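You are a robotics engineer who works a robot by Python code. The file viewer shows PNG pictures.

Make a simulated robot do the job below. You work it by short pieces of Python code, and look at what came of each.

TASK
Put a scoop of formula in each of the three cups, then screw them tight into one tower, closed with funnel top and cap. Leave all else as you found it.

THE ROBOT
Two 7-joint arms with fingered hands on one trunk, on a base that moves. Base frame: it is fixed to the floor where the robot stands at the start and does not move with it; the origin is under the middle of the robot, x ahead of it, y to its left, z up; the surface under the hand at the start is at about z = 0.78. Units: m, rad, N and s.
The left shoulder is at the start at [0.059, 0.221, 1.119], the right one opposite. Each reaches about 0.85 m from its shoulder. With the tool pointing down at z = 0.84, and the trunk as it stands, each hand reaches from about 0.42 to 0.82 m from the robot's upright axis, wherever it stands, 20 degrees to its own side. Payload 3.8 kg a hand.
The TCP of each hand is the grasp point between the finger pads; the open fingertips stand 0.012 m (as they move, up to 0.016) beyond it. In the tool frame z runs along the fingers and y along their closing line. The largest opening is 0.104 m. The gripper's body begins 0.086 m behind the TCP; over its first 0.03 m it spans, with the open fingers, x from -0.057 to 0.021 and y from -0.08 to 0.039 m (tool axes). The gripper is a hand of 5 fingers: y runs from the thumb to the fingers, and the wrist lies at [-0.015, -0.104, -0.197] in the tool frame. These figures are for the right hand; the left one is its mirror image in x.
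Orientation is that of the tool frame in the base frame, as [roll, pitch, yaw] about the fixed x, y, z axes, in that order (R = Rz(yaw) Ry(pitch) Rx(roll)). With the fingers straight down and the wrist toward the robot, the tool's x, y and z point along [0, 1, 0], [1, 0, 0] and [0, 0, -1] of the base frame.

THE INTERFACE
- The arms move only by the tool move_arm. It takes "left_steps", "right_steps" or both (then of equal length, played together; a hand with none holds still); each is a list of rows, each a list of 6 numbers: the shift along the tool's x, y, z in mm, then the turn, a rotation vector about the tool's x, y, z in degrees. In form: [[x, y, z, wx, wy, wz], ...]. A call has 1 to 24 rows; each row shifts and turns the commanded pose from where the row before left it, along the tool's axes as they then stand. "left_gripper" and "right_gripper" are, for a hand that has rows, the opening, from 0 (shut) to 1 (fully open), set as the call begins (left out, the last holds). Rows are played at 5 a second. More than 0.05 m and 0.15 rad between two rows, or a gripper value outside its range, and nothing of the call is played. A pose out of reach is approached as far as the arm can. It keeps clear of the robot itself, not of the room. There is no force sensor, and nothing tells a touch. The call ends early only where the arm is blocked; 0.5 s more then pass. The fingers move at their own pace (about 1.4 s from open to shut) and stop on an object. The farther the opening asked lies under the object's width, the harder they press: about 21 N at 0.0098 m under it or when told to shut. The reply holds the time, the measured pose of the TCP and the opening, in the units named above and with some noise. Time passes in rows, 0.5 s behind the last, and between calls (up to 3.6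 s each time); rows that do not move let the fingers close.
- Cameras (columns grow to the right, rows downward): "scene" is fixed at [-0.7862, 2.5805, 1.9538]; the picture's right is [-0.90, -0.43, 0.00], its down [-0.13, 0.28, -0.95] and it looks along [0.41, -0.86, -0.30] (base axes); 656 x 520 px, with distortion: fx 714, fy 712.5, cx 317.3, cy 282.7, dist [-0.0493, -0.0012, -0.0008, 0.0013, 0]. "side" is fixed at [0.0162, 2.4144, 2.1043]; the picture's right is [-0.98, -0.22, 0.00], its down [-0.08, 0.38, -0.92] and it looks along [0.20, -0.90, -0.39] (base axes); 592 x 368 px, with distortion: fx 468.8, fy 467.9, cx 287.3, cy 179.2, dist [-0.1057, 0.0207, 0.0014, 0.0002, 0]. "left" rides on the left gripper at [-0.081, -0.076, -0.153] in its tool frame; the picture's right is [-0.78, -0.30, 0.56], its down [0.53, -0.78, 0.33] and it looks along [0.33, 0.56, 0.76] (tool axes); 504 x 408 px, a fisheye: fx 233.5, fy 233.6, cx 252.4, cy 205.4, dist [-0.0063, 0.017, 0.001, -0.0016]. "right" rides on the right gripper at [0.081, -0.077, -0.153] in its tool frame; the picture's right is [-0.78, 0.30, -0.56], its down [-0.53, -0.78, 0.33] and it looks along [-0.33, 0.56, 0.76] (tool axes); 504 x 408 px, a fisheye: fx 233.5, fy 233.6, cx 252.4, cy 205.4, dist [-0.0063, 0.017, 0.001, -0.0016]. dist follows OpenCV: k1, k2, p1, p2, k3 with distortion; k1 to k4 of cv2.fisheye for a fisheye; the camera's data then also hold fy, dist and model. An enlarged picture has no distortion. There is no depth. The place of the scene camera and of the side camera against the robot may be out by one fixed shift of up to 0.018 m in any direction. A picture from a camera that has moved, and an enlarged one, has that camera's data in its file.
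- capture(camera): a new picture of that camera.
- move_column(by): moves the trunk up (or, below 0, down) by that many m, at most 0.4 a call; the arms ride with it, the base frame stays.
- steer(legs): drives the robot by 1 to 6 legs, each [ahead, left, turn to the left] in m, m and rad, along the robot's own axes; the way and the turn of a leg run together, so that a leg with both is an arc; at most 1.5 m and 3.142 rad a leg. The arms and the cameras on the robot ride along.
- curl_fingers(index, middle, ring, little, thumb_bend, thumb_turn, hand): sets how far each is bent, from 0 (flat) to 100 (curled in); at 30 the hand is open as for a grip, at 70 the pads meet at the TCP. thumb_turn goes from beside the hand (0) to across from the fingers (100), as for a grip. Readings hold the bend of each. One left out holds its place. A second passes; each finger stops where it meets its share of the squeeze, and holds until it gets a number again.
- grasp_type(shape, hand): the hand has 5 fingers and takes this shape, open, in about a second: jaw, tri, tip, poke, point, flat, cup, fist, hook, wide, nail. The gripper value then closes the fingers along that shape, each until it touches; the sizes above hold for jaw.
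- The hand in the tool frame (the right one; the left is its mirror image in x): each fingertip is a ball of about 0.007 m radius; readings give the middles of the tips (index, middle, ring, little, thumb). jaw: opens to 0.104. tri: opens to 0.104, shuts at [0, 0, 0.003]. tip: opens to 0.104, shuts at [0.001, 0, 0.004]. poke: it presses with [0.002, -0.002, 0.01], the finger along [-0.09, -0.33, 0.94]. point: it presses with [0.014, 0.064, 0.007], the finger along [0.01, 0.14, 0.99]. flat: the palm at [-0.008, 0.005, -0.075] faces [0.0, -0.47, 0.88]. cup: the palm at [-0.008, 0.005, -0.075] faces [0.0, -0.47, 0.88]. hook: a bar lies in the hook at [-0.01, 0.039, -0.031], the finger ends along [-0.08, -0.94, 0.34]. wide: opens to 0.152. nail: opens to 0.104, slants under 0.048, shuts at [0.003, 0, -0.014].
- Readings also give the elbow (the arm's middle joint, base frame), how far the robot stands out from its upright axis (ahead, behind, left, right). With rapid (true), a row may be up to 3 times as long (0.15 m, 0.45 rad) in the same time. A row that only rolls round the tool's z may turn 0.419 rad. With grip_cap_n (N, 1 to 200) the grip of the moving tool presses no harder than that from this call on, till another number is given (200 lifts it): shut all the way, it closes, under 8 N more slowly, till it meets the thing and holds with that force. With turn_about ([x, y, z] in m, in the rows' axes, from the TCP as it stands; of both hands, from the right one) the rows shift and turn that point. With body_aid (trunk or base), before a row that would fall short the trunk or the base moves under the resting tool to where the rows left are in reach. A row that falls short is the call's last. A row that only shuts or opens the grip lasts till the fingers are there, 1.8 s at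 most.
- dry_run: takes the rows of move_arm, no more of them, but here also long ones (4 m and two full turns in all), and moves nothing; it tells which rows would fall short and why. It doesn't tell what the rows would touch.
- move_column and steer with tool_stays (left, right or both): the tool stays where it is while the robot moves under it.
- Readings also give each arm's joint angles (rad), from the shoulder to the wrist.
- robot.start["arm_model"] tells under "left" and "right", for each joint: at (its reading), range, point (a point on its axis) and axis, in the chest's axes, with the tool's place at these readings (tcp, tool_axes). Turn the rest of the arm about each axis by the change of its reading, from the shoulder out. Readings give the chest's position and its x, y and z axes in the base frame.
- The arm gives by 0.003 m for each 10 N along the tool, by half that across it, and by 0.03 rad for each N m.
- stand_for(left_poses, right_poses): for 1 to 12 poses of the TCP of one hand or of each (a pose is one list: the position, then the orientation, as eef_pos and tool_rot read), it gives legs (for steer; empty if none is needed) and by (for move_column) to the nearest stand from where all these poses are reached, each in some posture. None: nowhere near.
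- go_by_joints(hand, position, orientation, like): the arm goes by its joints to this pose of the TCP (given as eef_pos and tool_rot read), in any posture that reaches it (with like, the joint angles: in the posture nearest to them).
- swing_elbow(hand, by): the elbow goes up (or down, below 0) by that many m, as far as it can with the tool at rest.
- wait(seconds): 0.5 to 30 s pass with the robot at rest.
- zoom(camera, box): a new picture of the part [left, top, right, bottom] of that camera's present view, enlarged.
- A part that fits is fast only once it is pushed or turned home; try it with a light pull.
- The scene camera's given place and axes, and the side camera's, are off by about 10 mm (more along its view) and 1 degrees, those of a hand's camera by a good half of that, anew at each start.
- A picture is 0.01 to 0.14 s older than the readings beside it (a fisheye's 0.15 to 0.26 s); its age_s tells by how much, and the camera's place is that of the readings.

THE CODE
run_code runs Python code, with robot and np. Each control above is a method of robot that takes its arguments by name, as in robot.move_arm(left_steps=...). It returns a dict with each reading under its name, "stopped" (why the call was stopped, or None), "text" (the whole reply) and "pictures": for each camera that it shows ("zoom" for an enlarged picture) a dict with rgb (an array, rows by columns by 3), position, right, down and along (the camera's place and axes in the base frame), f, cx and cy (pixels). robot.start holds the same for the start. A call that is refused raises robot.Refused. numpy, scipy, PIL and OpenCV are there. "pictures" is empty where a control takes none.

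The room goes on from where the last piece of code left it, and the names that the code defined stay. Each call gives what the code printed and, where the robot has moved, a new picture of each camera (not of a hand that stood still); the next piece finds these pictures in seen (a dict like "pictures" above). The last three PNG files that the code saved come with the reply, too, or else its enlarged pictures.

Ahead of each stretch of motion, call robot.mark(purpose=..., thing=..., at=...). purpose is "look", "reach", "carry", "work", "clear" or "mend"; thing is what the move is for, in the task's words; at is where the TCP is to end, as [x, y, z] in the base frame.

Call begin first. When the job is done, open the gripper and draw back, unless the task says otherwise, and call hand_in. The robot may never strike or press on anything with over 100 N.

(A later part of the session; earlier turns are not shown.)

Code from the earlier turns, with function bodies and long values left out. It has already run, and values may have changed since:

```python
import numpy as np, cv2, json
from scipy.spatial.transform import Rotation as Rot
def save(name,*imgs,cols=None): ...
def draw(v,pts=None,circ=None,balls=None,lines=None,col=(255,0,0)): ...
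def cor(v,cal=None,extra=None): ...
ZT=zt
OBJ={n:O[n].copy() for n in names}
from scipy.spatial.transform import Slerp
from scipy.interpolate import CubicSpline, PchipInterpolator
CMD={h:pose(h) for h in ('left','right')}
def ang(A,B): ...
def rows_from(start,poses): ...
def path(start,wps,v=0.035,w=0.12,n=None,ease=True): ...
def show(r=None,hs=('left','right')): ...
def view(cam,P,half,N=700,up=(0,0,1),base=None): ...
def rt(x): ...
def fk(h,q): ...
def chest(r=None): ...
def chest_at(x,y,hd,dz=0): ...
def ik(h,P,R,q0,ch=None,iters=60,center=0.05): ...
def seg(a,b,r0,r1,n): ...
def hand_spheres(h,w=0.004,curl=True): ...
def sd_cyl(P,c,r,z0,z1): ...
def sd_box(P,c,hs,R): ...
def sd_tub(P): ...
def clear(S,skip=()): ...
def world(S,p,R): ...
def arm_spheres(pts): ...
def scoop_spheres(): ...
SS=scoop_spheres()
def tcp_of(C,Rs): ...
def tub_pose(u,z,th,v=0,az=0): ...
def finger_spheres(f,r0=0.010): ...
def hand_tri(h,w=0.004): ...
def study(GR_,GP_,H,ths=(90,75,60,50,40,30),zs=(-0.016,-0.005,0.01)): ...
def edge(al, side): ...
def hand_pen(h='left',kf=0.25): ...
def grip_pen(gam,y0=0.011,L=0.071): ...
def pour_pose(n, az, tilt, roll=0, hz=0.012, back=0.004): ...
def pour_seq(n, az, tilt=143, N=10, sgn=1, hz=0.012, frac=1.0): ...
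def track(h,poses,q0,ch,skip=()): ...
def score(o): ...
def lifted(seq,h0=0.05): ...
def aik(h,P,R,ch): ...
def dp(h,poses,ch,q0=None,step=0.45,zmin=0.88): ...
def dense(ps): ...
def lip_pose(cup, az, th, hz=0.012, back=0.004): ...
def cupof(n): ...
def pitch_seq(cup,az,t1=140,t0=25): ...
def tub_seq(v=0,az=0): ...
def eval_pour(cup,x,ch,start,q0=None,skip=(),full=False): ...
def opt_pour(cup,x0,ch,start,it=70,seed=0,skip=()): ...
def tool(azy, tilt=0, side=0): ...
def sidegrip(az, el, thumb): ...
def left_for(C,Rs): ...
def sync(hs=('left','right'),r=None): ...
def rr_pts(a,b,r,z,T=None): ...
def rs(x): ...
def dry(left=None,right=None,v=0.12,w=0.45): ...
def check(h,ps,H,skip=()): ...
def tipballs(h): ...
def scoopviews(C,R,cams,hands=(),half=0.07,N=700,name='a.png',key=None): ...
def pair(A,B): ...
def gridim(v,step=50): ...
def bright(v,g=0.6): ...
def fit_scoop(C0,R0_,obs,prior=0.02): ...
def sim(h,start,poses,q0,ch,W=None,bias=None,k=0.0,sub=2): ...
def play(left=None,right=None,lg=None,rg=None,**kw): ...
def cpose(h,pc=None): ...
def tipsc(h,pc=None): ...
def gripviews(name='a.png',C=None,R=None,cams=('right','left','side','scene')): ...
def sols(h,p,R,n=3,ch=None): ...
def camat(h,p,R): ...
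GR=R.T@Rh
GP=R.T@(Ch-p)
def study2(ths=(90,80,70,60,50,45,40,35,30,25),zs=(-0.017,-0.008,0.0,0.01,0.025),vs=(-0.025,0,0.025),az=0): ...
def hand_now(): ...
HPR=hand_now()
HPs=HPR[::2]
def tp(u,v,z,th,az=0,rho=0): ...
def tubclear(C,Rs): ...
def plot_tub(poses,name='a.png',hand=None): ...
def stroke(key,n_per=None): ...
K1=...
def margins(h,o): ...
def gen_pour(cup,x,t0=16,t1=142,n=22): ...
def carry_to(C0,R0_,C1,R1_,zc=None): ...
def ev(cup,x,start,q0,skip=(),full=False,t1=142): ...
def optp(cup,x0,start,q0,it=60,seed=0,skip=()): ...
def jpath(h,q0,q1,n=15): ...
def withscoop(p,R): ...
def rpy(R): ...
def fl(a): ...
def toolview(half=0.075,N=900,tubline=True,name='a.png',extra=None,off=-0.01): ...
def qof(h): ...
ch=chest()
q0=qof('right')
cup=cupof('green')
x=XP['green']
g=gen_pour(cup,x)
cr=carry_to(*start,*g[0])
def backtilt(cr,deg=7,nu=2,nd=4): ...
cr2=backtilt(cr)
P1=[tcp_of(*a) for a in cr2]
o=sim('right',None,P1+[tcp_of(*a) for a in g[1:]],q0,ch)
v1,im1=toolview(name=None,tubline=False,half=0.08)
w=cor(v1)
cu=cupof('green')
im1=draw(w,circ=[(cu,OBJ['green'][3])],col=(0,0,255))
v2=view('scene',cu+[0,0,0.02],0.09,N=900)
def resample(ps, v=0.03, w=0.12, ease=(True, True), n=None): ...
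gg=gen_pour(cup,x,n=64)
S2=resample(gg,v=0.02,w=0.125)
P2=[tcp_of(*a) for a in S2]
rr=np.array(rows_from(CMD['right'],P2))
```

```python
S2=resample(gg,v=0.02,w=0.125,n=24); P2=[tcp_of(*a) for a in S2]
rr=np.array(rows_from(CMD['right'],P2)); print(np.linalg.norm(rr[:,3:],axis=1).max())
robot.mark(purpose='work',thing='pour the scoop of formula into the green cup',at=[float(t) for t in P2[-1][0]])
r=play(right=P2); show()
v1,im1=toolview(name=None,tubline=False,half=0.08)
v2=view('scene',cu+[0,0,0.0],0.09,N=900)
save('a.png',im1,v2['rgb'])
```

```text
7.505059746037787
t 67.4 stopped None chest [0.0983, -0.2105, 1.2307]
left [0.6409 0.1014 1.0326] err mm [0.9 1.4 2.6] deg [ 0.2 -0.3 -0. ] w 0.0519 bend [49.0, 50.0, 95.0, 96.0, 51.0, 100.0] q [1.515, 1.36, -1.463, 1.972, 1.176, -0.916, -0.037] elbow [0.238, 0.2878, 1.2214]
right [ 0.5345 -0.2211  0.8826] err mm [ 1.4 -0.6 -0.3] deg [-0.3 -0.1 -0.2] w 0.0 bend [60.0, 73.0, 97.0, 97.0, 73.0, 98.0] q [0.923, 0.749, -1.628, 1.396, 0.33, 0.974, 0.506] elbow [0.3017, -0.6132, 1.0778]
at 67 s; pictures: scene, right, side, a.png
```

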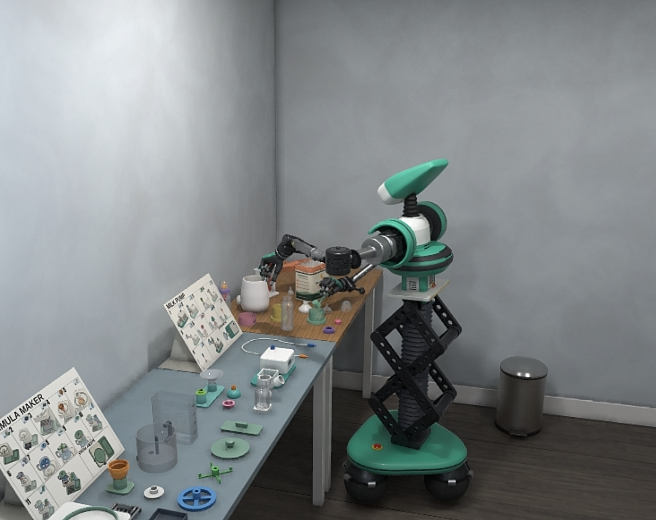

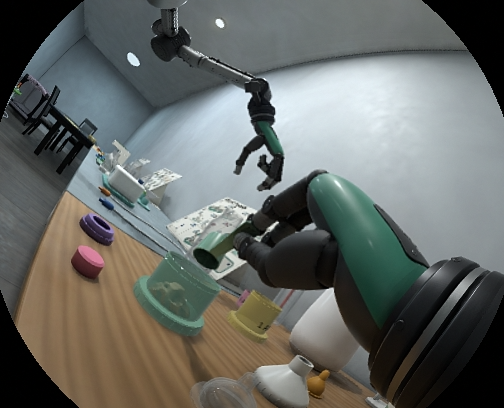

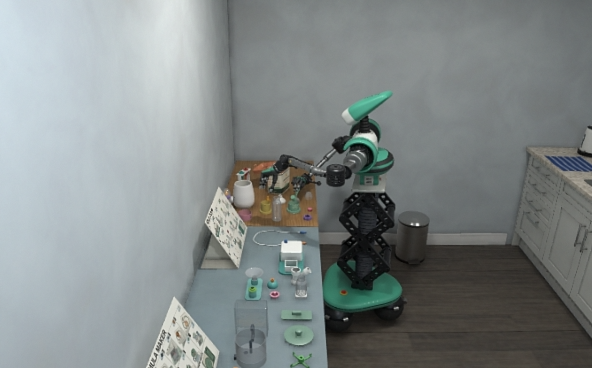

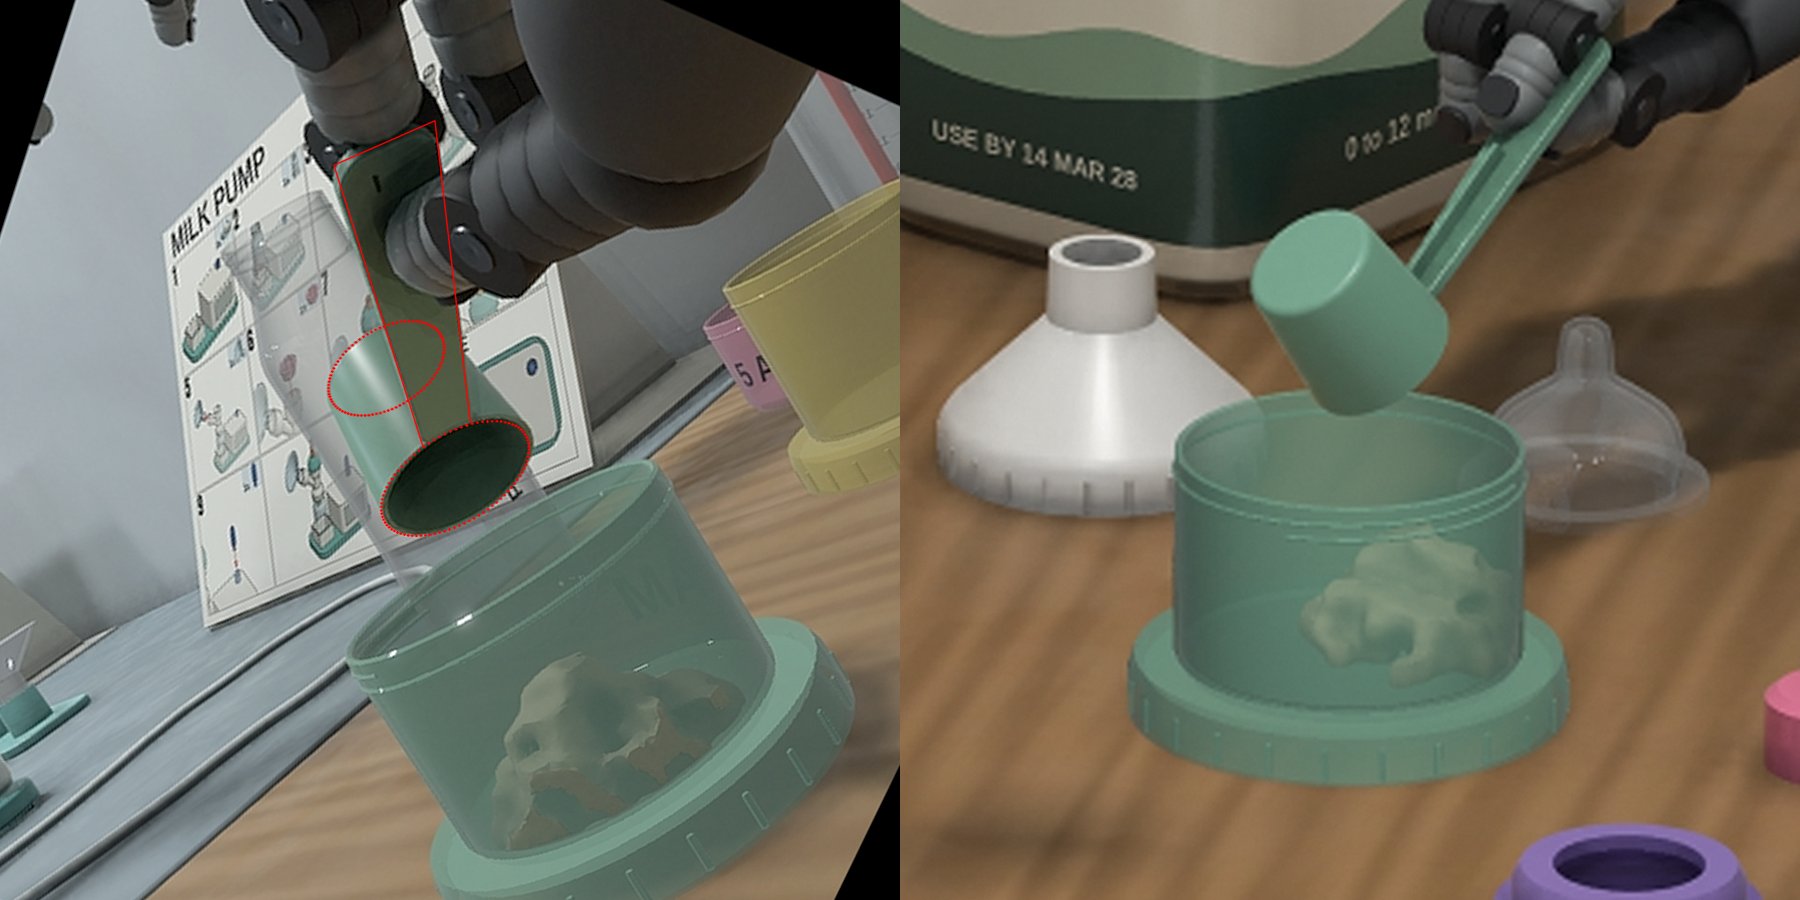

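```python
ims=[]
P=np.array([cu[0],cu[1],ZT+0.025])
for cam,hf in [('right',0.055),('left',0.06),('scene',0.055),('side',0.07)]:
    try:
        v=view(cam,P,hf,N=700); ims.append(bright(v,0.8)['rgb'])
    except Exception as e: print(cam,e)
save('a.png',*ims,cols=2)
v=view('left',[0.6,-0.2,ZT],0.2,N=1000); save('b.png',bright(v,0.8)['rgb'])
```

```text
at 67 s; pictures: a.png, b.png
```

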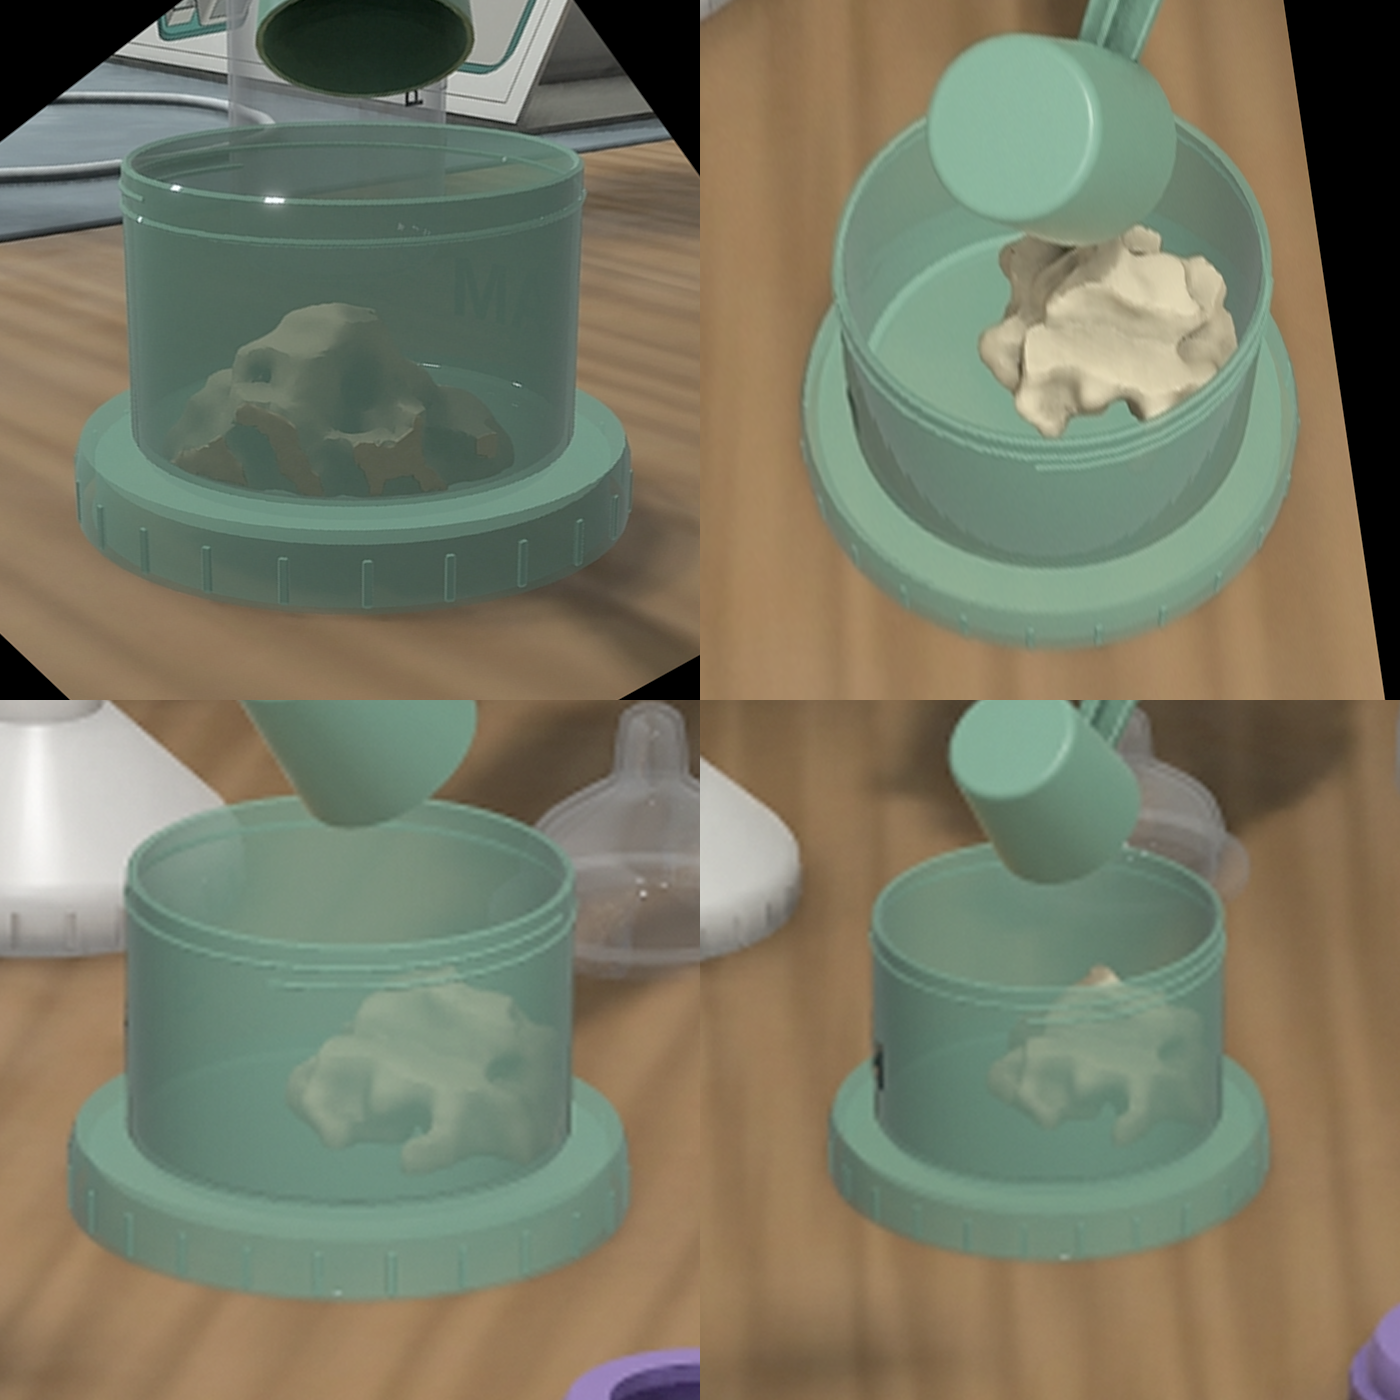

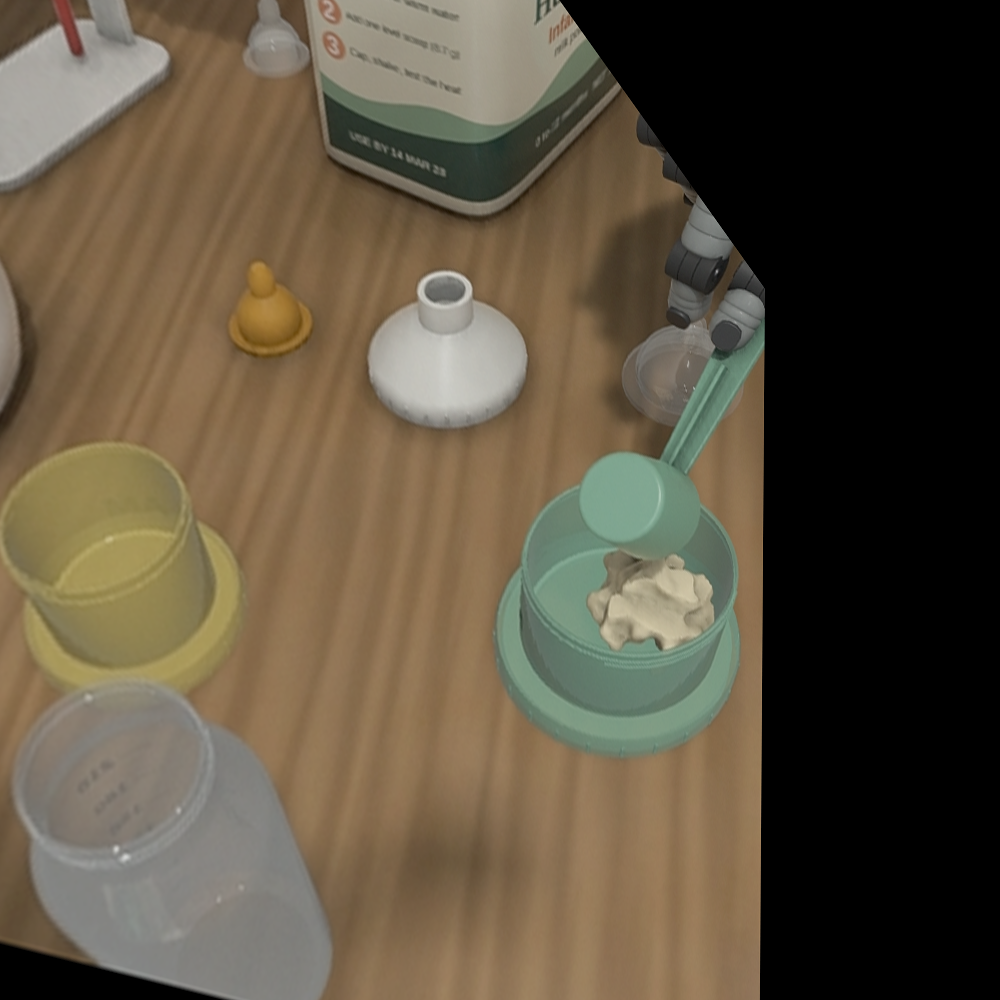

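```python
def stroke_report(K):
    S,X=stroke(K)
    for a,x_ in zip(S,X):
        A,B=tubclear(*a); print(np.round(x_,3),'hand %.4f scoop %.4f'%(A.min(),B.min()),A.argmin(),np.round(tcp_of(*a)[0],3))
    return S,X
_=stroke_report(K1)
```

```text
[-0.015  0.02   1.    68.    -8.     0.   ] hand 0.0890 scoop 0.0273 13 [ 0.694 -0.463  1.063]
[-0.019  0.021  0.979 72.435 -8.687  0.   ] hand 0.0710 scoop 0.0149 13 [ 0.696 -0.463  1.043]
[-0.022  0.021  0.96  76.071 -9.295  0.   ] hand 0.0550 scoop 0.0090 13 [ 0.697 -0.461  1.025]
[-0.023  0.022  0.943 78.65  -9.75   0.   ] hand 0.0418 scoop 0.0086 13 [ 0.698 -0.46   1.008]
[-0.024  0.022  0.929 79.915 -9.984  0.   ] hand 0.0320 scoop 0.0082 13 [ 0.699 -0.459  0.994]
[ -0.023   0.022   0.917  79.84  -10.      0.   ] hand 0.0249 scoop 0.0079 13 [ 0.699 -0.459  0.982]
[ -0.02    0.022   0.905  79.098 -10.      0.   ] hand 0.0207 scoop 0.0076 69 [ 0.7   -0.456  0.97 ]
[ -0.015   0.023   0.896  77.909 -10.      0.   ] hand 0.0188 scoop 0.0074 69 [ 0.701 -0.453  0.961]
[ -0.01    0.023   0.891  76.447 -10.      0.   ] hand 0.0188 scoop 0.0072 69 [ 0.701 -0.449  0.955]
[ -0.004   0.023   0.889  74.515 -10.      0.122] hand 0.0188 scoop 0.0069 69 [ 0.702 -0.445  0.954]
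[  0.004   0.024   0.889  71.419 -10.      0.619] hand 0.0185 scoop 0.0065 69 [ 0.703 -0.441  0.953]
[  0.013   0.024   0.888  67.615 -10.      1.328] hand 0.0177 scoop 0.0062 8 [ 0.704 -0.437  0.951]
[  0.021   0.024   0.888  63.62  -10.002   2.07 ] hand 0.0171 scoop 0.0061 8 [ 0.705 -0.434  0.95 ]
[  0.029   0.024   0.889  59.225 -10.179   3.003] hand 0.0164 scoop 0.0060 7 [ 0.706 -0.43   0.949]
[  0.037   0.024   0.89   54.303 -10.554   4.081] hand 0.0159 scoop 0.0060 7 [ 0.707 -0.428  0.948]
[  0.044   0.024   0.892  49.188 -10.985   4.975] hand 0.0136 scoop 0.0060 48 [ 0.707 -0.426  0.947]
[  0.049   0.024   0.897  43.589 -11.62    5.678] hand 0.0111 scoop 0.0060 48 [ 0.706 -0.425  0.949]
[  0.052   0.024   0.905  38.563 -12.      6.   ] hand 0.0082 scoop 0.0056 16 [ 0.705 -0.427  0.953]
[  0.052   0.024   0.914  35.098 -12.      6.   ] hand 0.0074 scoop 0.0053 16 [ 0.704 -0.43   0.959]
[  0.051   0.023   0.924  31.942 -12.      6.   ] hand 0.0077 scoop 0.0054 17 [ 0.702 -0.432  0.966]
[  0.05    0.022   0.936  27.994 -12.      5.678] hand 0.0089 scoop 0.0058 17 [ 0.7   -0.435  0.974]
[  0.049   0.021   0.949  23.728 -12.      4.595] hand 0.0113 scoop 0.0067 18 [ 0.696 -0.438  0.984]
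[  0.047   0.019   0.965  20.52  -12.      3.371] hand 0.0186 scoop 0.0082 18 [ 0.692 -0.441  0.996]
[  0.045   0.017   0.984  17.932 -12.      1.84 ] hand 0.0293 scoop 0.0164 20 [ 0.688 -0.443  1.012]
[  0.042   0.015   1.005  16.    -12.      0.   ] hand 0.0451 scoop 0.0238 20 [ 0.683 -0.445  1.031]
at 67 s; pictures: none, as the robot has not moved
```

```python
def bestaz(u,v,z,th):
    best=None
    for az in range(-16,31,3):
        for rho in range(-12,28,3):
            A,B=tubclear(*tp(u,v,z,th,az,rho)); s=min(A.min(),0.014)+0.5*min(B.min(),0.006)-2e-5*abs(az)-2e-5*abs(rho)
            if best is None or s>best[0]: best=(s,az,rho,A.min(),B.min())
    return np.round(best[1:],4)
for v in (-0.027,-0.018,-0.008):
    print('v',v)
    for (u,z,th) in [(-0.024,0.925,80),(-0.008,0.886,76),(0.02,0.884,64),(0.044,0.888,50),(0.052,0.90,41),(0.051,0.923,33),(0.048,0.957,22)]:
        print((u,z,th),bestaz(u,v,z,th))
```

```text
v -0.027
(-0.024, 0.925, 80) [29.      0.      0.0217  0.005 ]
(-0.008, 0.886, 76) [29.    21.     0.016  0.005]
(0.02, 0.884, 64) [26.     15.      0.0148  0.0043]
(0.044, 0.888, 50) [29.      6.      0.0135  0.0041]
(0.052, 0.9, 41) [20.      9.      0.0132  0.0033]
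(0.051, 0.923, 33) [29.      3.      0.0132  0.0035]
(0.048, 0.957, 22) [26.      0.      0.014   0.0031]
v -0.018
(-0.024, 0.925, 80) [-1.      0.      0.0218  0.0117]
(-0.008, 0.886, 76) [-1.     18.      0.0158  0.0117]
(0.02, 0.884, 64) [-1.     18.      0.0157  0.0117]
(0.044, 0.888, 50) [ 5.     15.      0.0146  0.0118]
(0.052, 0.9, 41) [23.      3.      0.0115  0.0056]
(0.051, 0.923, 33) [17.      9.      0.0105  0.0056]
(0.048, 0.957, 22) [14.     12.      0.0145  0.0073]
v -0.008
(-0.024, 0.925, 80) [-1.      0.      0.0241  0.0138]
(-0.008, 0.886, 76) [-1.      9.      0.015   0.0219]
(0.02, 0.884, 64) [-1.      9.      0.0142  0.0219]
(0.044, 0.888, 50) [-1.     15.      0.0143  0.0159]
(0.052, 0.9, 41) [14.      6.      0.0094  0.0058]
(0.051, 0.923, 33) [11.      9.      0.0085  0.0056]
(0.048, 0.957, 22) [14.     12.      0.0145  0.0073]
at 67 s; pictures: none, as the robot has not moved
```

```python
K2=[(-0.015,-0.016,1.0,66,8,3,0.02),(-0.024,-0.02,0.925,80,12,7,0.018),(-0.008,-0.022,0.886,76,14,14,0.01),(0.02,-0.023,0.884,64,15,15,0.008),(0.044,-0.023,0.888,50,17,13,0.008),(0.052,-0.023,0.90,41,18,10,0.008),(0.051,-0.023,0.923,33,18,9,0.01),(0.048,-0.02,0.957,22,14,10,0.014),(0.042,-0.012,1.005,14,8,4,0.02)]
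SK2,X2=stroke_report(K2)
TS2=[tcp_of(*a) for a in SK2]
def scoop_now(): return (CMD['right'][0]+CMD['right'][1]@GP,CMD['right'][1]@GR)
def slerp(A,B,t): return Slerp([0,1],Rot.from_matrix([A,B]))(t).as_matrix()
def return_path(end,lift=0.06,mid=None):
    C0,R0=scoop_now(); C1,R1=end
    a=C0+0.10*(C1-C0); a[2]=C0[2]+lift
    m=0.5*(C0+C1); m[2]=C1[2]+0.005
    wps=[(a,slerp(R0,R1,0.22)),(m,slerp(R0,R1,0.65)),(C1,R1)]
    ps=path((C0,R0),wps,v=0.01,w=0.04,ease=False)
    T=[CMD['right']]+[tcp_of(*a) for a in ps]
    return resample(T,v=0.035,w=0.135)
RP=return_path(SK2[0]); print(len(RP),np.degrees(ang(RP[-1][1],CMD['right'][1])))
ch=chest(); o=sim('right',None,RP+TS2[1:],qof('right'),ch); m=margins('right',o)
for a,oo,mm in zip(RP+TS2[1:],o,m):
    A=world(HPR,*a); B=world(SS,a[0]+a[1]@GP,a[1]@GR); print(np.round(a[0],3),clear(A),clear(B),np.round(oo[:7],2),round(mm.min(),2),np.round(oo[7:10],2))
```

```text
hand 0.0539 scoop 0.0120 13 [ 0.665 -0.46   1.025]
[-0.023 -0.019  0.942 78.554 11.107  5.608] hand 0.0409 scoop 0.0112 13 [ 0.665 -0.458  1.008]
[-0.024 -0.02   0.928 79.955 11.866  6.753] hand 0.0281 scoop 0.0105 27 [ 0.666 -0.457  0.994]
[-0.023 -0.02   0.915 79.812 12.474  8.224] hand 0.0173 scoop 0.0100 27 [ 0.667 -0.456  0.981]
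[-0.02  -0.021  0.903 79.11  12.997 10.224] hand 0.0093 scoop 0.0095 27 [ 0.669 -0.454  0.97 ]
[-0.016 -0.021  0.893 78.009 13.449 12.226] hand 0.0078 scoop 0.0090 27 [ 0.672 -0.45   0.96 ]
[-0.01  -0.022  0.887 76.639 13.845 13.68 ] hand 0.0096 scoop 0.0086 27 [ 0.675 -0.447  0.953]
[-0.005 -0.022  0.885 74.856 14.18  14.261] hand 0.0105 scoop 0.0082 27 [ 0.676 -0.443  0.951]
[ 0.003 -0.023  0.885 71.756 14.434 14.649] hand 0.0116 scoop 0.0078 27 [ 0.678 -0.439  0.95 ]
[ 0.012 -0.023  0.884 67.84  14.685 14.91 ] hand 0.0129 scoop 0.0075 27 [ 0.68  -0.435  0.949]
[ 0.02  -0.023  0.884 63.779 15.023 14.999] hand 0.0142 scoop 0.0073 27 [ 0.682 -0.431  0.947]
[ 0.029 -0.023  0.885 59.493 15.593 14.679] hand 0.0154 scoop 0.0073 27 [ 0.684 -0.427  0.946]
[ 0.037 -0.023  0.886 54.781 16.322 13.936] hand 0.0129 scoop 0.0073 4 [ 0.685 -0.424  0.945]
[ 0.044 -0.023  0.888 49.943 17.007 12.988] hand 0.0106 scoop 0.0073 3 [ 0.687 -0.422  0.944]
[ 0.05  -0.023  0.894 44.774 17.707 11.213] hand 0.0099 scoop 0.0073 3 [ 0.687 -0.422  0.946]
[ 0.052 -0.023  0.902 40.175 18.     9.856] hand 0.0107 scoop 0.0057 3 [ 0.686 -0.424  0.951]
[ 0.052 -0.023  0.911 36.762 18.     9.271] hand 0.0110 scoop 0.0055 16 [ 0.686 -0.427  0.958]
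[ 0.051 -0.023  0.922 33.372 18.     9.002] hand 0.0110 scoop 0.0056 17 [ 0.686 -0.43   0.965]
[ 0.05  -0.022  0.934 29.003 17.181  9.308] hand 0.0108 scoop 0.0059 17 [ 0.686 -0.434  0.974]
[ 0.049 -0.021  0.948 24.273 15.154  9.873] hand 0.0118 scoop 0.0066 18 [ 0.686 -0.439  0.984]
[ 0.047 -0.019  0.965 20.323 13.065  9.725] hand 0.0169 scoop 0.0079 20 [ 0.686 -0.443  0.996]
[ 0.045 -0.016  0.984 16.919 10.706  7.537] hand 0.0258 scoop 0.0158 20 [ 0.683 -0.447  1.011]
[ 0.042 -0.012  1.005 14.     8.     4.   ] hand 0.0403 scoop 0.0252 20 [ 0.68  -0.451  1.029]
23 163.87688310638225
[ 0.532 -0.222  0.888] (0.0387, 'teat2') (0.0144, 'green') [ 0.91  0.78 -1.61  1.46  0.37  0.92  0.5 ] 0.95 [ 0.3  -0.62  1.08]
[ 0.531 -0.226  0.899] (0.0481, 'teat2') (0.0246, 'green') [ 0.87  0.85 -1.57  1.58  0.45  0.81  0.47] 0.94 [ 0.28 -0.64  1.08]
[ 0.531 -0.231  0.912] (0.0631, 'teat2') (0.0371, 'green') [ 0.81  0.92 -1.51  1.72  0.57  0.67  0.41] 0.8 [ 0.27 -0.65  1.08]
[ 0.53  -0.236  0.926] (0.0802, 'teat2') (0.0492, 'green') [ 0.72  0.98 -1.41  1.85  0.72  0.54  0.31] 0.67 [ 0.25 -0.66  1.08]
[ 0.531 -0.242  0.939] (0.0987, 'teat2') (0.0606, 'green') [ 0.59  1.02 -1.26  1.97  0.93  0.41  0.14] 0.55 [ 0.22 -0.67  1.08]
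[ 0.532 -0.248  0.951] (0.1118, 'tub') (0.0718, 'green') [ 0.38  1.02 -1.01  2.08  1.26  0.27 -0.16] 0.44 [ 0.2  -0.67  1.07]
[ 0.533 -0.256  0.965] (0.1155, 'tub') (0.085, 'green') [ 0.17  0.97 -0.77  2.18  2.05  0.19 -0.95] 0.33 [ 0.17 -0.66  1.05]
[ 0.536 -0.264  0.98 ] (0.1176, 'tub') (0.1001, 'green') [ 0.42  1.09 -1.02  2.28  2.36  0.44 -1.07] 0.24 [ 0.2  -0.68  1.09]
[ 0.54  -0.273  0.995] (0.1211, 'tub') (0.1163, 'green') [ 0.53  1.13 -1.08  2.36  2.63  0.6  -1.19] 0.16 [ 0.21 -0.69  1.1 ]
[ 0.544 -0.283  1.01 ] (0.1221, 'tub') (0.1191, 'tub') [ 1.35  1.17 -1.84  2.42  2.74  0.86 -0.92] 0.1 [ 0.26 -0.69  1.18]
[ 0.55  -0.293  1.024] (0.1196, 'tub') (0.1048, 'tub') [ 2.13  0.89 -2.57  2.45  2.86  1.05 -0.47] 0.0 [ 0.31 -0.65  1.3 ]
[ 0.556 -0.304  1.036] (0.1178, 'tub') (0.0908, 'tub') [ 1.63  2.57 -2.57  2.51  2.86 -0.3  -0.98] 0.0 [-0.11 -0.6   1.21]
[ 0.563 -0.316  1.046] (0.1162, 'tub') (0.0776, 'tub') [ 0.89  2.29 -1.11  2.51  2.86  0.64 -1.98] 0.0 [ 0.01 -0.67  1.35]
[ 0.571 -0.327  1.052] (0.1116, 'tub') (0.0644, 'tub') [ 1.5   1.14 -1.57  2.51  0.55 -1.29  1.93] 0.0 [ 0.27 -0.69  1.21]
[ 0.579 -0.34   1.056] (0.1048, 'tub') (0.0506, 'tub') [ 1.51  1.04 -1.54  2.37  0.55 -1.4   2.08] 0.14 [ 0.3  -0.67  1.21]
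[ 0.588 -0.353  1.058] (0.0986, 'tub') (0.0371, 'tub') [ 1.53  1.   -1.5   2.3   0.68 -1.48  2.09] 0.21 [ 0.31 -0.67  1.21]
[ 0.599 -0.368  1.06 ] (0.0939, 'tub') (0.0266, 'tub') [ 1.56  0.96 -1.48  2.21  0.79 -1.56  2.09] 0.3 [ 0.32 -0.66  1.22]
[ 0.61  -0.384  1.062] (0.0904, 'tub') (0.0222, 'tub') [ 1.58  0.93 -1.45  2.11  0.89 -1.63  2.09] 0.38 [ 0.33 -0.65  1.22]
[ 0.622 -0.401  1.063] (0.0883, 'tub') (0.0204, 'tub') [ 1.59  0.89 -1.44  1.99  0.97 -1.69  2.08] 0.32 [ 0.34 -0.65  1.22]
[ 0.635 -0.42   1.064] (0.0876, 'tub') (0.0194, 'tub') [ 1.6   0.84 -1.43  1.85  1.05 -1.75  2.07] 0.26 [ 0.34 -0.64  1.23]
[ 0.649 -0.439  1.064] (0.0875, 'tub') (0.0224, 'tub') [ 1.62  0.8  -1.42  1.7   1.1  -1.8   2.04] 0.21 [ 0.35 -0.63  1.23]
[ 0.66  -0.455  1.063] (0.0891, 'tub') (0.0267, 'tub') [ 1.63  0.75 -1.43  1.56  1.14 -1.84  2.02] 0.17 [ 0.36 -0.62  1.23]
[ 0.666 -0.464  1.063] (0.0875, 'tub') (0.0296, 'tub') [ 1.63  0.72 -1.43  1.48  1.15 -1.86  2.  ] 0.15 [ 0.37 -0.61  1.23]
[ 0.665 -0.462  1.043] (0.0697, 'tub') (0.0176, 'tub') [ 1.62  0.69 -1.48  1.48  1.09 -1.87  2.  ] 0.13 [ 0.37 -0.6   1.23]
[ 0.665 -0.46   1.025] (0.0539, 'tub') (0.012, 'tub') [ 1.61  0.65 -1.53  1.47  1.04 -1.88  2.  ] 0.13 [ 0.38 -0.59  1.22]
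[ 0.665 -0.458  1.008] (0.0409, 'tub') (0.0112, 'tub') [ 1.59  0.61 -1.57  1.44  1.01 -1.88  1.99] 0.13 [ 0.39 -0.58  1.22]
[ 0.666 -0.457  0.994] (0.0281, 'tub') (0.0105, 'tub') [ 1.58  0.59 -1.59  1.42  0.99 -1.87  1.98] 0.14 [ 0.39 -0.58  1.21]
[ 0.667 -0.456  0.981] (0.0173, 'tub') (0.01, 'tub') [ 1.56  0.57 -1.6   1.39  1.   -1.85  1.95] 0.16 [ 0.39 -0.57  1.21]
[ 0.669 -0.454  0.97 ] (0.0093, 'tub') (0.0095, 'tub') [ 1.54  0.55 -1.6   1.34  1.01 -1.83  1.91] 0.18 [ 0.39 -0.57  1.2 ]
[ 0.672 -0.45   0.96 ] (0.0078, 'tub') (0.009, 'tub') [ 1.53  0.52 -1.6   1.28  1.02 -1.81  1.87] 0.2 [ 0.4  -0.56  1.2 ]
[ 0.675 -0.447  0.953] (0.0096, 'tub') (0.0086, 'tub') [ 1.52  0.5  -1.6   1.24  1.04 -1.79  1.83] 0.22 [ 0.4  -0.55  1.2 ]
[ 0.676 -0.443  0.951] (0.0105, 'tub') (0.0082, 'tub') [ 1.52  0.5  -1.59  1.22  1.06 -1.78  1.81] 0.23 [ 0.4  -0.55  1.2 ]
[ 0.678 -0.439  0.95 ] (0.0116, 'tub') (0.0078, 'tub') [ 1.51  0.51 -1.56  1.21  1.08 -1.75  1.79] 0.26 [ 0.4  -0.55  1.19]
[ 0.68  -0.435  0.949] (0.0129, 'tub') (0.0075, 'tub') [ 1.5   0.52 -1.53  1.19  1.12 -1.72  1.76] 0.29 [ 0.4  -0.56  1.19]
[ 0.682 -0.431  0.947] (0.0142, 'tub') (0.0073, 'tub') [ 1.48  0.53 -1.5   1.18  1.16 -1.68  1.73] 0.32 [ 0.39 -0.56  1.19]
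[ 0.684 -0.427  0.946] (0.0154, 'tub') (0.0073, 'tub') [ 1.47  0.55 -1.47  1.17  1.2  -1.64  1.7 ] 0.36 [ 0.39 -0.57  1.19]
[ 0.685 -0.424  0.945] (0.0129, 'tub') (0.0073, 'tub') [ 1.45  0.58 -1.44  1.17  1.24 -1.6   1.67] 0.41 [ 0.39 -0.57  1.18]
[ 0.687 -0.422  0.944] (0.0106, 'tub') (0.0073, 'tub') [ 1.42  0.61 -1.4   1.17  1.29 -1.56  1.64] 0.45 [ 0.38 -0.58  1.18]
[ 0.687 -0.422  0.946] (0.0099, 'tub') (0.0073, 'tub') [ 1.4   0.65 -1.36  1.19  1.34 -1.51  1.62] 0.49 [ 0.37 -0.59  1.18]
[ 0.686 -0.424  0.951] (0.0107, 'tub') (0.0057, 'tub') [ 1.38  0.68 -1.32  1.2   1.39 -1.48  1.59] 0.53 [ 0.37 -0.6   1.17]
[ 0.686 -0.427  0.958] (0.011, 'tub') (0.0055, 'tub') [ 1.36  0.71 -1.29  1.19  1.44 -1.47  1.57] 0.54 [ 0.36 -0.61  1.17]
[ 0.686 -0.43   0.965] (0.011, 'tub') (0.0056, 'tub') [ 1.36  0.72 -1.27  1.18  1.49 -1.47  1.53] 0.54 [ 0.36 -0.61  1.17]
[ 0.686 -0.434  0.974] (0.0108, 'tub') (0.0059, 'tub') [ 1.34  0.74 -1.23  1.15  1.55 -1.47  1.49] 0.54 [ 0.36 -0.61  1.17]
[ 0.686 -0.439  0.984] (0.0118, 'tub') (0.0066, 'tub') [ 1.33  0.76 -1.19  1.12  1.62 -1.47  1.47] 0.54 [ 0.35 -0.62  1.17]
[ 0.686 -0.443  0.996] (0.0169, 'tub') (0.0079, 'tub') [ 1.31  0.79 -1.16  1.13  1.68 -1.47  1.48] 0.54 [ 0.35 -0.62  1.17]
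[ 0.683 -0.447  1.011] (0.0258, 'tub') (0.0158, 'tub') [ 1.29  0.85 -1.12  1.2   1.72 -1.43  1.56] 0.58 [ 0.33 -0.64  1.17]
[ 0.68  -0.451  1.029] (0.0403, 'tub') (0.0252, 'tub') [ 1.26  0.94 -1.09  1.32  1.75 -1.37  1.69] 0.64 [ 0.31 -0.66  1.17]
at 67 s; pictures: none, as the robot has not moved
```

```python
o=sim('right',None,[tcp_of(*a) for a in S2[::-1]],qof('right'),ch); print(np.round(o[::2,:7],2))
```

```text
[[ 0.92  0.75 -1.63  1.4   0.33  0.98  0.51]
 [ 0.99  0.8  -1.66  1.52  0.34  0.79  0.62]
 [ 1.1   0.84 -1.73  1.66  0.38  0.53  0.83]
 [ 1.21  0.85 -1.79  1.74  0.44  0.31  1.04]
 [ 1.3   0.84 -1.86  1.8   0.54  0.13  1.21]
 [ 1.38  0.82 -1.91  1.83  0.67 -0.03  1.36]
 [ 1.51  0.78 -2.01  1.84  0.86 -0.12  1.51]
 [ 1.58  0.76 -2.06  1.84  1.04 -0.21  1.62]
 [ 1.54  0.78 -1.99  1.87  1.08 -0.36  1.81]
 [ 1.54  0.79 -1.93  1.92  1.11 -0.56  2.03]
 [ 1.58  0.77 -1.9   1.93  1.27 -0.73  2.15]
 [ 1.58  0.79 -1.87  1.91  1.47 -0.8   2.22]]
at 67 s; pictures: none, as the robot has not moved
```

```python
def fkw(h,q,ch):
    p,R,_,_=fk(h,q); return ch[1]@p+ch[0],ch[1]@R
def jspline(h,qs,start,end,ch,n=40,ts=None):
    qs=np.array(qs); ts=np.linspace(0,1,len(qs)) if ts is None else ts
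    from scipy.interpolate import CubicSpline
    f=CubicSpline(ts,qs,bc_type='natural') if len(qs)>2 else (lambda t:qs[0]+t*(qs[1]-qs[0]))
    A=fkw(h,qs[0],ch); B=fkw(h,qs[-1],ch); out=[]
    ra=Rot.from_matrix(A[1].T@start[1]).as_rotvec(); rb=Rot.from_matrix(B[1].T@end[1]).as_rotvec()
    for t in np.linspace(0,1,n):
        p,R=fkw(h,f(t),ch); out.append((p+(1-t)*(start[0]-A[0])+t*(end[0]-B[0]),R@Rot.from_rotvec((1-t)*ra+t*rb).as_matrix()))
    return out
# refine stroke keys for clearance
def kscore(K):
    S,X=stroke(K); cl=[tubclear(*a) for a in S]; h=np.array([c[0].min() for c in cl]); s=np.array([c[1].min() for c in cl])
    K=np.array(K); return min(h.min(),0.012)+0.7*min(s.min(),0.0065)-1.5e-5*np.abs(np.diff(K[:,4:6],axis=0)).sum()-1e-5*np.abs(K[:,4]).mean(),h.min(),s.min()
def kopt(K,it=250,seed=0):
    rng=np.random.default_rng(seed); K=np.array(K,float); b=kscore(K)
    for k in range(it):
        Y=K.copy(); i=rng.integers(len(K)); w=np.exp(-0.5*((np.arange(len(K))-i)/rng.choice([0.4,1.0,2]))**2)
        Y[:,4]+=w*rng.normal()*3; Y[:,5]+=w*rng.normal()*3; s=kscore(Y)
        if s[0]>b[0]: K,b=Y,s
    return K,b
K2,b=kopt(K2); print(np.round(K2,3),b)
SK2,X2=stroke(K2); TS2=[tcp_of(*a) for a in SK2]
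Q,m=aik('right',*TS2[0],ch); sel=(Q[:,1]<1.5)&(Q[:,5]<0)
for q,mm in list(zip(Q[sel],m[sel]))[::1]:
    o=sim('right',None,TS2,q[:7],ch); print(np.round(q,2),margins('right',o).min().round(2),np.round(o[-1,:7],2))
```

```text
[[-0.015 -0.016  1.    66.    20.639 10.758  0.02 ]
 [-0.024 -0.02   0.925 80.    20.531 11.87   0.018]
 [-0.008 -0.022  0.886 76.    19.773 18.014  0.01 ]
 [ 0.02  -0.023  0.884 64.    20.261 16.808  0.008]
 [ 0.044 -0.023  0.888 50.    18.755  9.136  0.008]
 [ 0.052 -0.023  0.9   41.    17.781  9.639  0.008]
 [ 0.051 -0.023  0.923 33.    17.718 10.874  0.01 ]
 [ 0.048 -0.02   0.957 22.    15.771 15.111  0.014]
 [ 0.042 -0.012  1.005 14.    14.321 13.584  0.02 ]] (np.float64(0.01442835540321199), np.float64(0.011210808921138906), np.float64(0.005522012628820406))
[ 2.3   0.4  -2.54  1.33  1.98 -1.27  1.63  0.36 -0.54  1.38] 0.0 [ 1.8   0.67 -2.05  0.85  2.46 -1.36  1.13]
[ 2.27  0.44 -2.48  1.33  1.92 -1.31  1.64  0.36 -0.54  1.37] 0.0 [ 1.8   0.67 -2.05  0.85  2.46 -1.36  1.13]
[ 2.24  0.47 -2.41  1.33  1.86 -1.35  1.65  0.36 -0.55  1.36] 0.05 [ 1.78  0.68 -2.01  0.85  2.42 -1.37  1.14]
[ 2.21  0.5  -2.34  1.33  1.8  -1.39  1.67  0.37 -0.56  1.35] 0.12 [ 1.75  0.69 -1.95  0.85  2.38 -1.38  1.16]
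[ 2.17  0.53 -2.27  1.33  1.74 -1.43  1.67  0.37 -0.57  1.35] 0.19 [ 1.73  0.69 -1.88  0.85  2.33 -1.39  1.17]
[ 2.13  0.56 -2.19  1.33  1.68 -1.47  1.68  0.37 -0.57  1.34] 0.26 [ 1.7   0.7  -1.82  0.85  2.28 -1.41  1.19]
[ 2.08  0.59 -2.12  1.33  1.63 -1.51  1.68  0.37 -0.58  1.33] 0.33 [ 1.67  0.71 -1.75  0.85  2.22 -1.42  1.2 ]
[ 2.03  0.61 -2.03  1.33  1.57 -1.55  1.68  0.37 -0.58  1.31] 0.41 [ 1.64  0.71 -1.68  0.85  2.17 -1.44  1.21]
[ 1.98  0.63 -1.95  1.33  1.51 -1.59  1.68  0.37 -0.59  1.3 ] 0.41 [ 1.6   0.71 -1.61  0.85  2.12 -1.46  1.22]
[ 1.93  0.64 -1.87  1.33  1.46 -1.63  1.68  0.37 -0.59  1.29] 0.37 [ 1.57  0.71 -1.53  0.85  2.06 -1.48  1.24]
[ 1.87  0.65 -1.78  1.33  1.4  -1.67  1.67  0.37 -0.59  1.28] 0.33 [ 1.53  0.71 -1.45  0.85  2.   -1.5   1.25]
[ 1.82  0.66 -1.69  1.33  1.34 -1.71  1.67  0.37 -0.59  1.27] 0.28 [ 1.49  0.7  -1.36  0.85  1.94 -1.53  1.26]
[ 1.76  0.66 -1.61  1.33  1.28 -1.75  1.65  0.38 -0.59  1.26] 0.24 [ 1.45  0.7  -1.28  0.85  1.87 -1.55  1.27]
[ 1.7   0.66 -1.52  1.33  1.22 -1.79  1.64  0.38 -0.59  1.25] 0.21 [ 1.42  0.69 -1.19  0.85  1.81 -1.58  1.27]
[ 1.65  0.66 -1.43  1.33  1.16 -1.82  1.63  0.38 -0.59  1.24] 0.17 [ 1.38  0.67 -1.1   0.85  1.74 -1.61  1.28]
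[ 1.59  0.65 -1.34  1.33  1.1  -1.86  1.61  0.38 -0.59  1.22] 0.13 [ 1.34  0.66 -1.01  0.85  1.67 -1.64  1.28]
[ 1.53  0.64 -1.26  1.33  1.04 -1.9   1.59  0.38 -0.59  1.21] 0.1 [ 1.31  0.64 -0.91  0.85  1.6  -1.67  1.28]
[ 1.48  0.62 -1.17  1.33  0.97 -1.93  1.56  0.38 -0.59  1.2 ] 0.07 [ 1.27  0.61 -0.82  0.85  1.52 -1.7   1.28]
[ 1.43  0.6  -1.09  1.33  0.91 -1.96  1.54  0.38 -0.58  1.19] 0.04 [ 1.24  0.59 -0.73  0.85  1.45 -1.73  1.28]
[ 1.38  0.58 -1.01  1.33  0.84 -1.99  1.51  0.38 -0.58  1.18] 0.01 [ 1.22  0.56 -0.64  0.85  1.37 -1.76  1.28]
[ 1.06 -0.26  0.25  1.33 -0.81 -2.01  0.63  0.39 -0.37  1.1 ] 0.0 [ 1.42 -0.16  1.19  0.85 -0.73 -1.98  0.62]
[ 1.07 -0.31  0.3   1.33 -0.88 -1.98  0.6   0.39 -0.36  1.1 ] 0.01 [ 1.4  -0.15  1.15  0.85 -0.69 -1.99  0.63]
[ 1.08 -0.35  0.36  1.33 -0.95 -1.94  0.57  0.39 -0.35  1.11] 0.01 [ 1.41 -0.16  1.18  0.85 -0.72 -1.98  0.62]
[ 1.1  -0.39  0.42  1.33 -1.01 -1.91  0.55  0.39 -0.34  1.11] 0.0 [ 1.42 -0.16  1.19  0.85 -0.73 -1.98  0.62]
at 67 s; pictures: none, as the robot has not moved
```

```python
K2[-1,4:6]=[9,6]; K2[-2,4:6]=[14,12]
SK2,X2=stroke(K2); TS2=[tcp_of(*a) for a in SK2]; print(kscore(K2))
def qnear(h,P,ch,like):
    Q,m=aik(h,*P,ch); return Q[np.argmin(np.linalg.norm(Q[:,:7]-like,axis=1)),:7]
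def ret_eval(via,q0,q1,end,ts=(0,0.45,1),full=False):
    T=jspline('right',[q0,via,q1],CMD['right'],end,ch,n=25,ts=np.array(ts))
    cl=[min(clear(world(HPs,*a))[0],clear(world(SS,a[0]+a[1]@GP,a[1]@GR))[0]) for a in T[2::2]]
    L=sum(np.linalg.norm(a[0]-b[0]) for a,b in zip(T[:-1],T[1:])); A=sum(ang(a[1],b[1]) for a,b in zip(T[:-1],T[1:]))
    sc=min(min(cl),0.025)*30-L-0.3*A
    return (sc,min(cl),L,A,T) if full else sc
def ret_opt(q0,q1,end,it=150,seed=0):
    rng=np.random.default_rng(seed); via=0.55*q0+0.45*q1+np.array([0,0.25,0,0.2,0,0,0]); b=ret_eval(via,q0,q1,end)
    for k in range(it):
        y=via+rng.normal(size=7)*0.08*(rng.random(7)<0.5)*(1 if k<it/2 else 0.5); s=ret_eval(y,q0,q1,end)
        if s>b: via,b=y,s
    return via,ret_eval(via,q0,q1,end,full=True)
q0=qof('right'); q1=qnear('right',TS2[0],ch,[1.98,0.63,-1.95,1.33,1.51,-1.59,1.68])
via,e=ret_opt(q0,q1,TS2[0]); print(np.round(via,2),e[:-1])
RP=resample(e[-1],v=0.035,w=0.135); print(len(RP))
def report(h,ps,q0=None,every=1,H=None):
    o=sim(h,None,ps,qof(h) if q0 is None else q0,ch); m=margins(h,o)
    for a,oo,mm in list(zip(ps,o,m))[::every]:
        if H is None: cl=(clear(world(HPR,*a)),clear(world(SS,a[0]+a[1]@GP,a[1]@GR)))
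        else: cl=clear(world(H,*a))
        print(np.round(a[0],3),cl,np.round(oo[:7],2),round(mm.min(),2),np.round(oo[9],2))
    return o
o=report('right',RP)
for dz in (-0.015,0.015):
    o=sim('right',None,RP+TS2[1:],qnear('right',CMD['right'],(ch[0]+[0,0,dz],ch[1]),q0),(ch[0]+[0,0,dz],ch[1])); print(np.round(o[len(RP)-1,:7],2),margins('right',o).min())
_=dry(right=RP[:24])
```

```text
(np.float64(0.014225534917836447), np.float64(0.011098053847516708), np.float64(0.005525302415894871))
[ 1.63  1.19 -1.72  1.97  0.92 -0.28  0.98] (np.float64(-0.4857216292485355), 0.0272, np.float64(0.4023605360748049), np.float64(2.777870310579102))
24
[ 0.544 -0.225  0.891] ((0.0448, 'teat2'), (0.0159, 'green')) [ 0.94  0.77 -1.62  1.42  0.34  0.93  0.53] 0.94 1.08
[ 0.563 -0.233  0.907] ((0.0639, 'teat2'), (0.0302, 'green')) [ 0.98  0.81 -1.61  1.47  0.36  0.85  0.56] 0.96 1.09
[ 0.586 -0.246  0.93 ] ((0.0519, 'tub'), (0.0568, 'green')) [ 1.03  0.86 -1.59  1.54  0.39  0.74  0.62] 0.97 1.11
[ 0.607 -0.259  0.953] ((0.0452, 'tub'), (0.0895, 'green')) [ 1.08  0.92 -1.58  1.61  0.43  0.62  0.67] 0.9 1.12
[ 0.624 -0.274  0.978] ((0.0378, 'tub'), (0.0982, 'tub')) [ 1.14  0.98 -1.57  1.68  0.46  0.49  0.74] 0.83 1.14
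[ 0.639 -0.291  1.004] ((0.0523, 'tub'), (0.0906, 'tub')) [ 1.21  1.04 -1.56  1.76  0.5   0.34  0.81] 0.75 1.16
[ 0.65  -0.309  1.028] ((0.0669, 'tub'), (0.0784, 'tub')) [ 1.3   1.09 -1.58  1.83  0.53  0.2   0.91] 0.68 1.18
[ 0.657 -0.326  1.046] ((0.0774, 'tub'), (0.0669, 'tub')) [ 1.41  1.14 -1.64  1.89  0.56  0.06  1.01] 0.62 1.19
[ 0.661 -0.341  1.059] ((0.0879, 'tub'), (0.0593, 'tub')) [ 1.57  1.17 -1.75  1.94  0.63 -0.06  1.09] 0.58 1.21
[ 0.663 -0.355  1.066] ((0.0951, 'tub'), (0.0532, 'tub')) [ 1.72  1.18 -1.86  1.96  0.73 -0.17  1.13] 0.55 1.23
[ 0.665 -0.368  1.069] ((0.0979, 'tub'), (0.047, 'tub')) [ 1.82  1.18 -1.93  1.97  0.85 -0.27  1.14] 0.54 1.24
[ 0.668 -0.381  1.069] ((0.0978, 'tub'), (0.0418, 'tub')) [ 1.88  1.17 -1.95  1.97  0.95 -0.39  1.15] 0.54 1.25
[ 0.671 -0.392  1.066] ((0.0952, 'tub'), (0.0364, 'tub')) [ 1.91  1.15 -1.96  1.95  1.03 -0.5   1.18] 0.56 1.26
[ 0.673 -0.404  1.062] ((0.0916, 'tub'), (0.0311, 'tub')) [ 1.93  1.12 -1.96  1.92  1.1  -0.61  1.21] 0.59 1.26
[ 0.676 -0.414  1.057] ((0.0877, 'tub'), (0.0278, 'tub')) [ 1.95  1.09 -1.96  1.88  1.16 -0.72  1.26] 0.61 1.27
[ 0.679 -0.424  1.052] ((0.0841, 'tub'), (0.0284, 'tub')) [ 1.96  1.05 -1.96  1.83  1.22 -0.82  1.3 ] 0.61 1.27
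[ 0.681 -0.433  1.048] ((0.0813, 'tub'), (0.0292, 'tub')) [ 1.97  1.   -1.96  1.78  1.27 -0.92  1.35] 0.61 1.28
[ 0.683 -0.441  1.045] ((0.0796, 'tub'), (0.0281, 'tub')) [ 1.97  0.95 -1.96  1.72  1.32 -1.03  1.4 ] 0.6 1.28
[ 0.684 -0.449  1.044] ((0.0762, 'tub'), (0.0275, 'tub')) [ 1.98  0.89 -1.97  1.65  1.36 -1.13  1.45] 0.6 1.29
[ 0.684 -0.455  1.045] ((0.0753, 'tub'), (0.027, 'tub')) [ 1.99  0.83 -1.97  1.58  1.41 -1.23  1.51] 0.59 1.29
[ 0.684 -0.46   1.048] ((0.0772, 'tub'), (0.0272, 'tub')) [ 1.99  0.76 -1.98  1.51  1.45 -1.34  1.56] 0.59 1.3
[ 0.682 -0.463  1.053] ((0.0805, 'tub'), (0.0286, 'tub')) [ 2.    0.7  -1.98  1.43  1.49 -1.44  1.62] 0.57 1.3
[ 0.68  -0.465  1.06 ] ((0.0851, 'tub'), (0.0308, 'tub')) [ 2.    0.64 -1.99  1.36  1.52 -1.53  1.66] 0.48 1.31
[ 0.679 -0.465  1.064] ((0.0883, 'tub'), (0.0327, 'tub')) [ 2.    0.62 -1.99  1.33  1.54 -1.57  1.68] 0.44 1.31
[ 2.17  0.55 -2.22  1.32  1.72 -1.47  1.66] 0.23119952926282483
[ 1.88  0.65 -1.84  1.34  1.42 -1.62  1.69] 0.37021470794373323
every row is in reach
right fingertips at the last pose, as now bent (base frame): [[0.691, -0.475, 1.053], [0.669, -0.471, 1.066], [0.662, -0.477, 1.125], [0.654, -0.484, 1.129], [0.691, -0.467, 1.062]]
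at 67 s; pictures: scene, side
```

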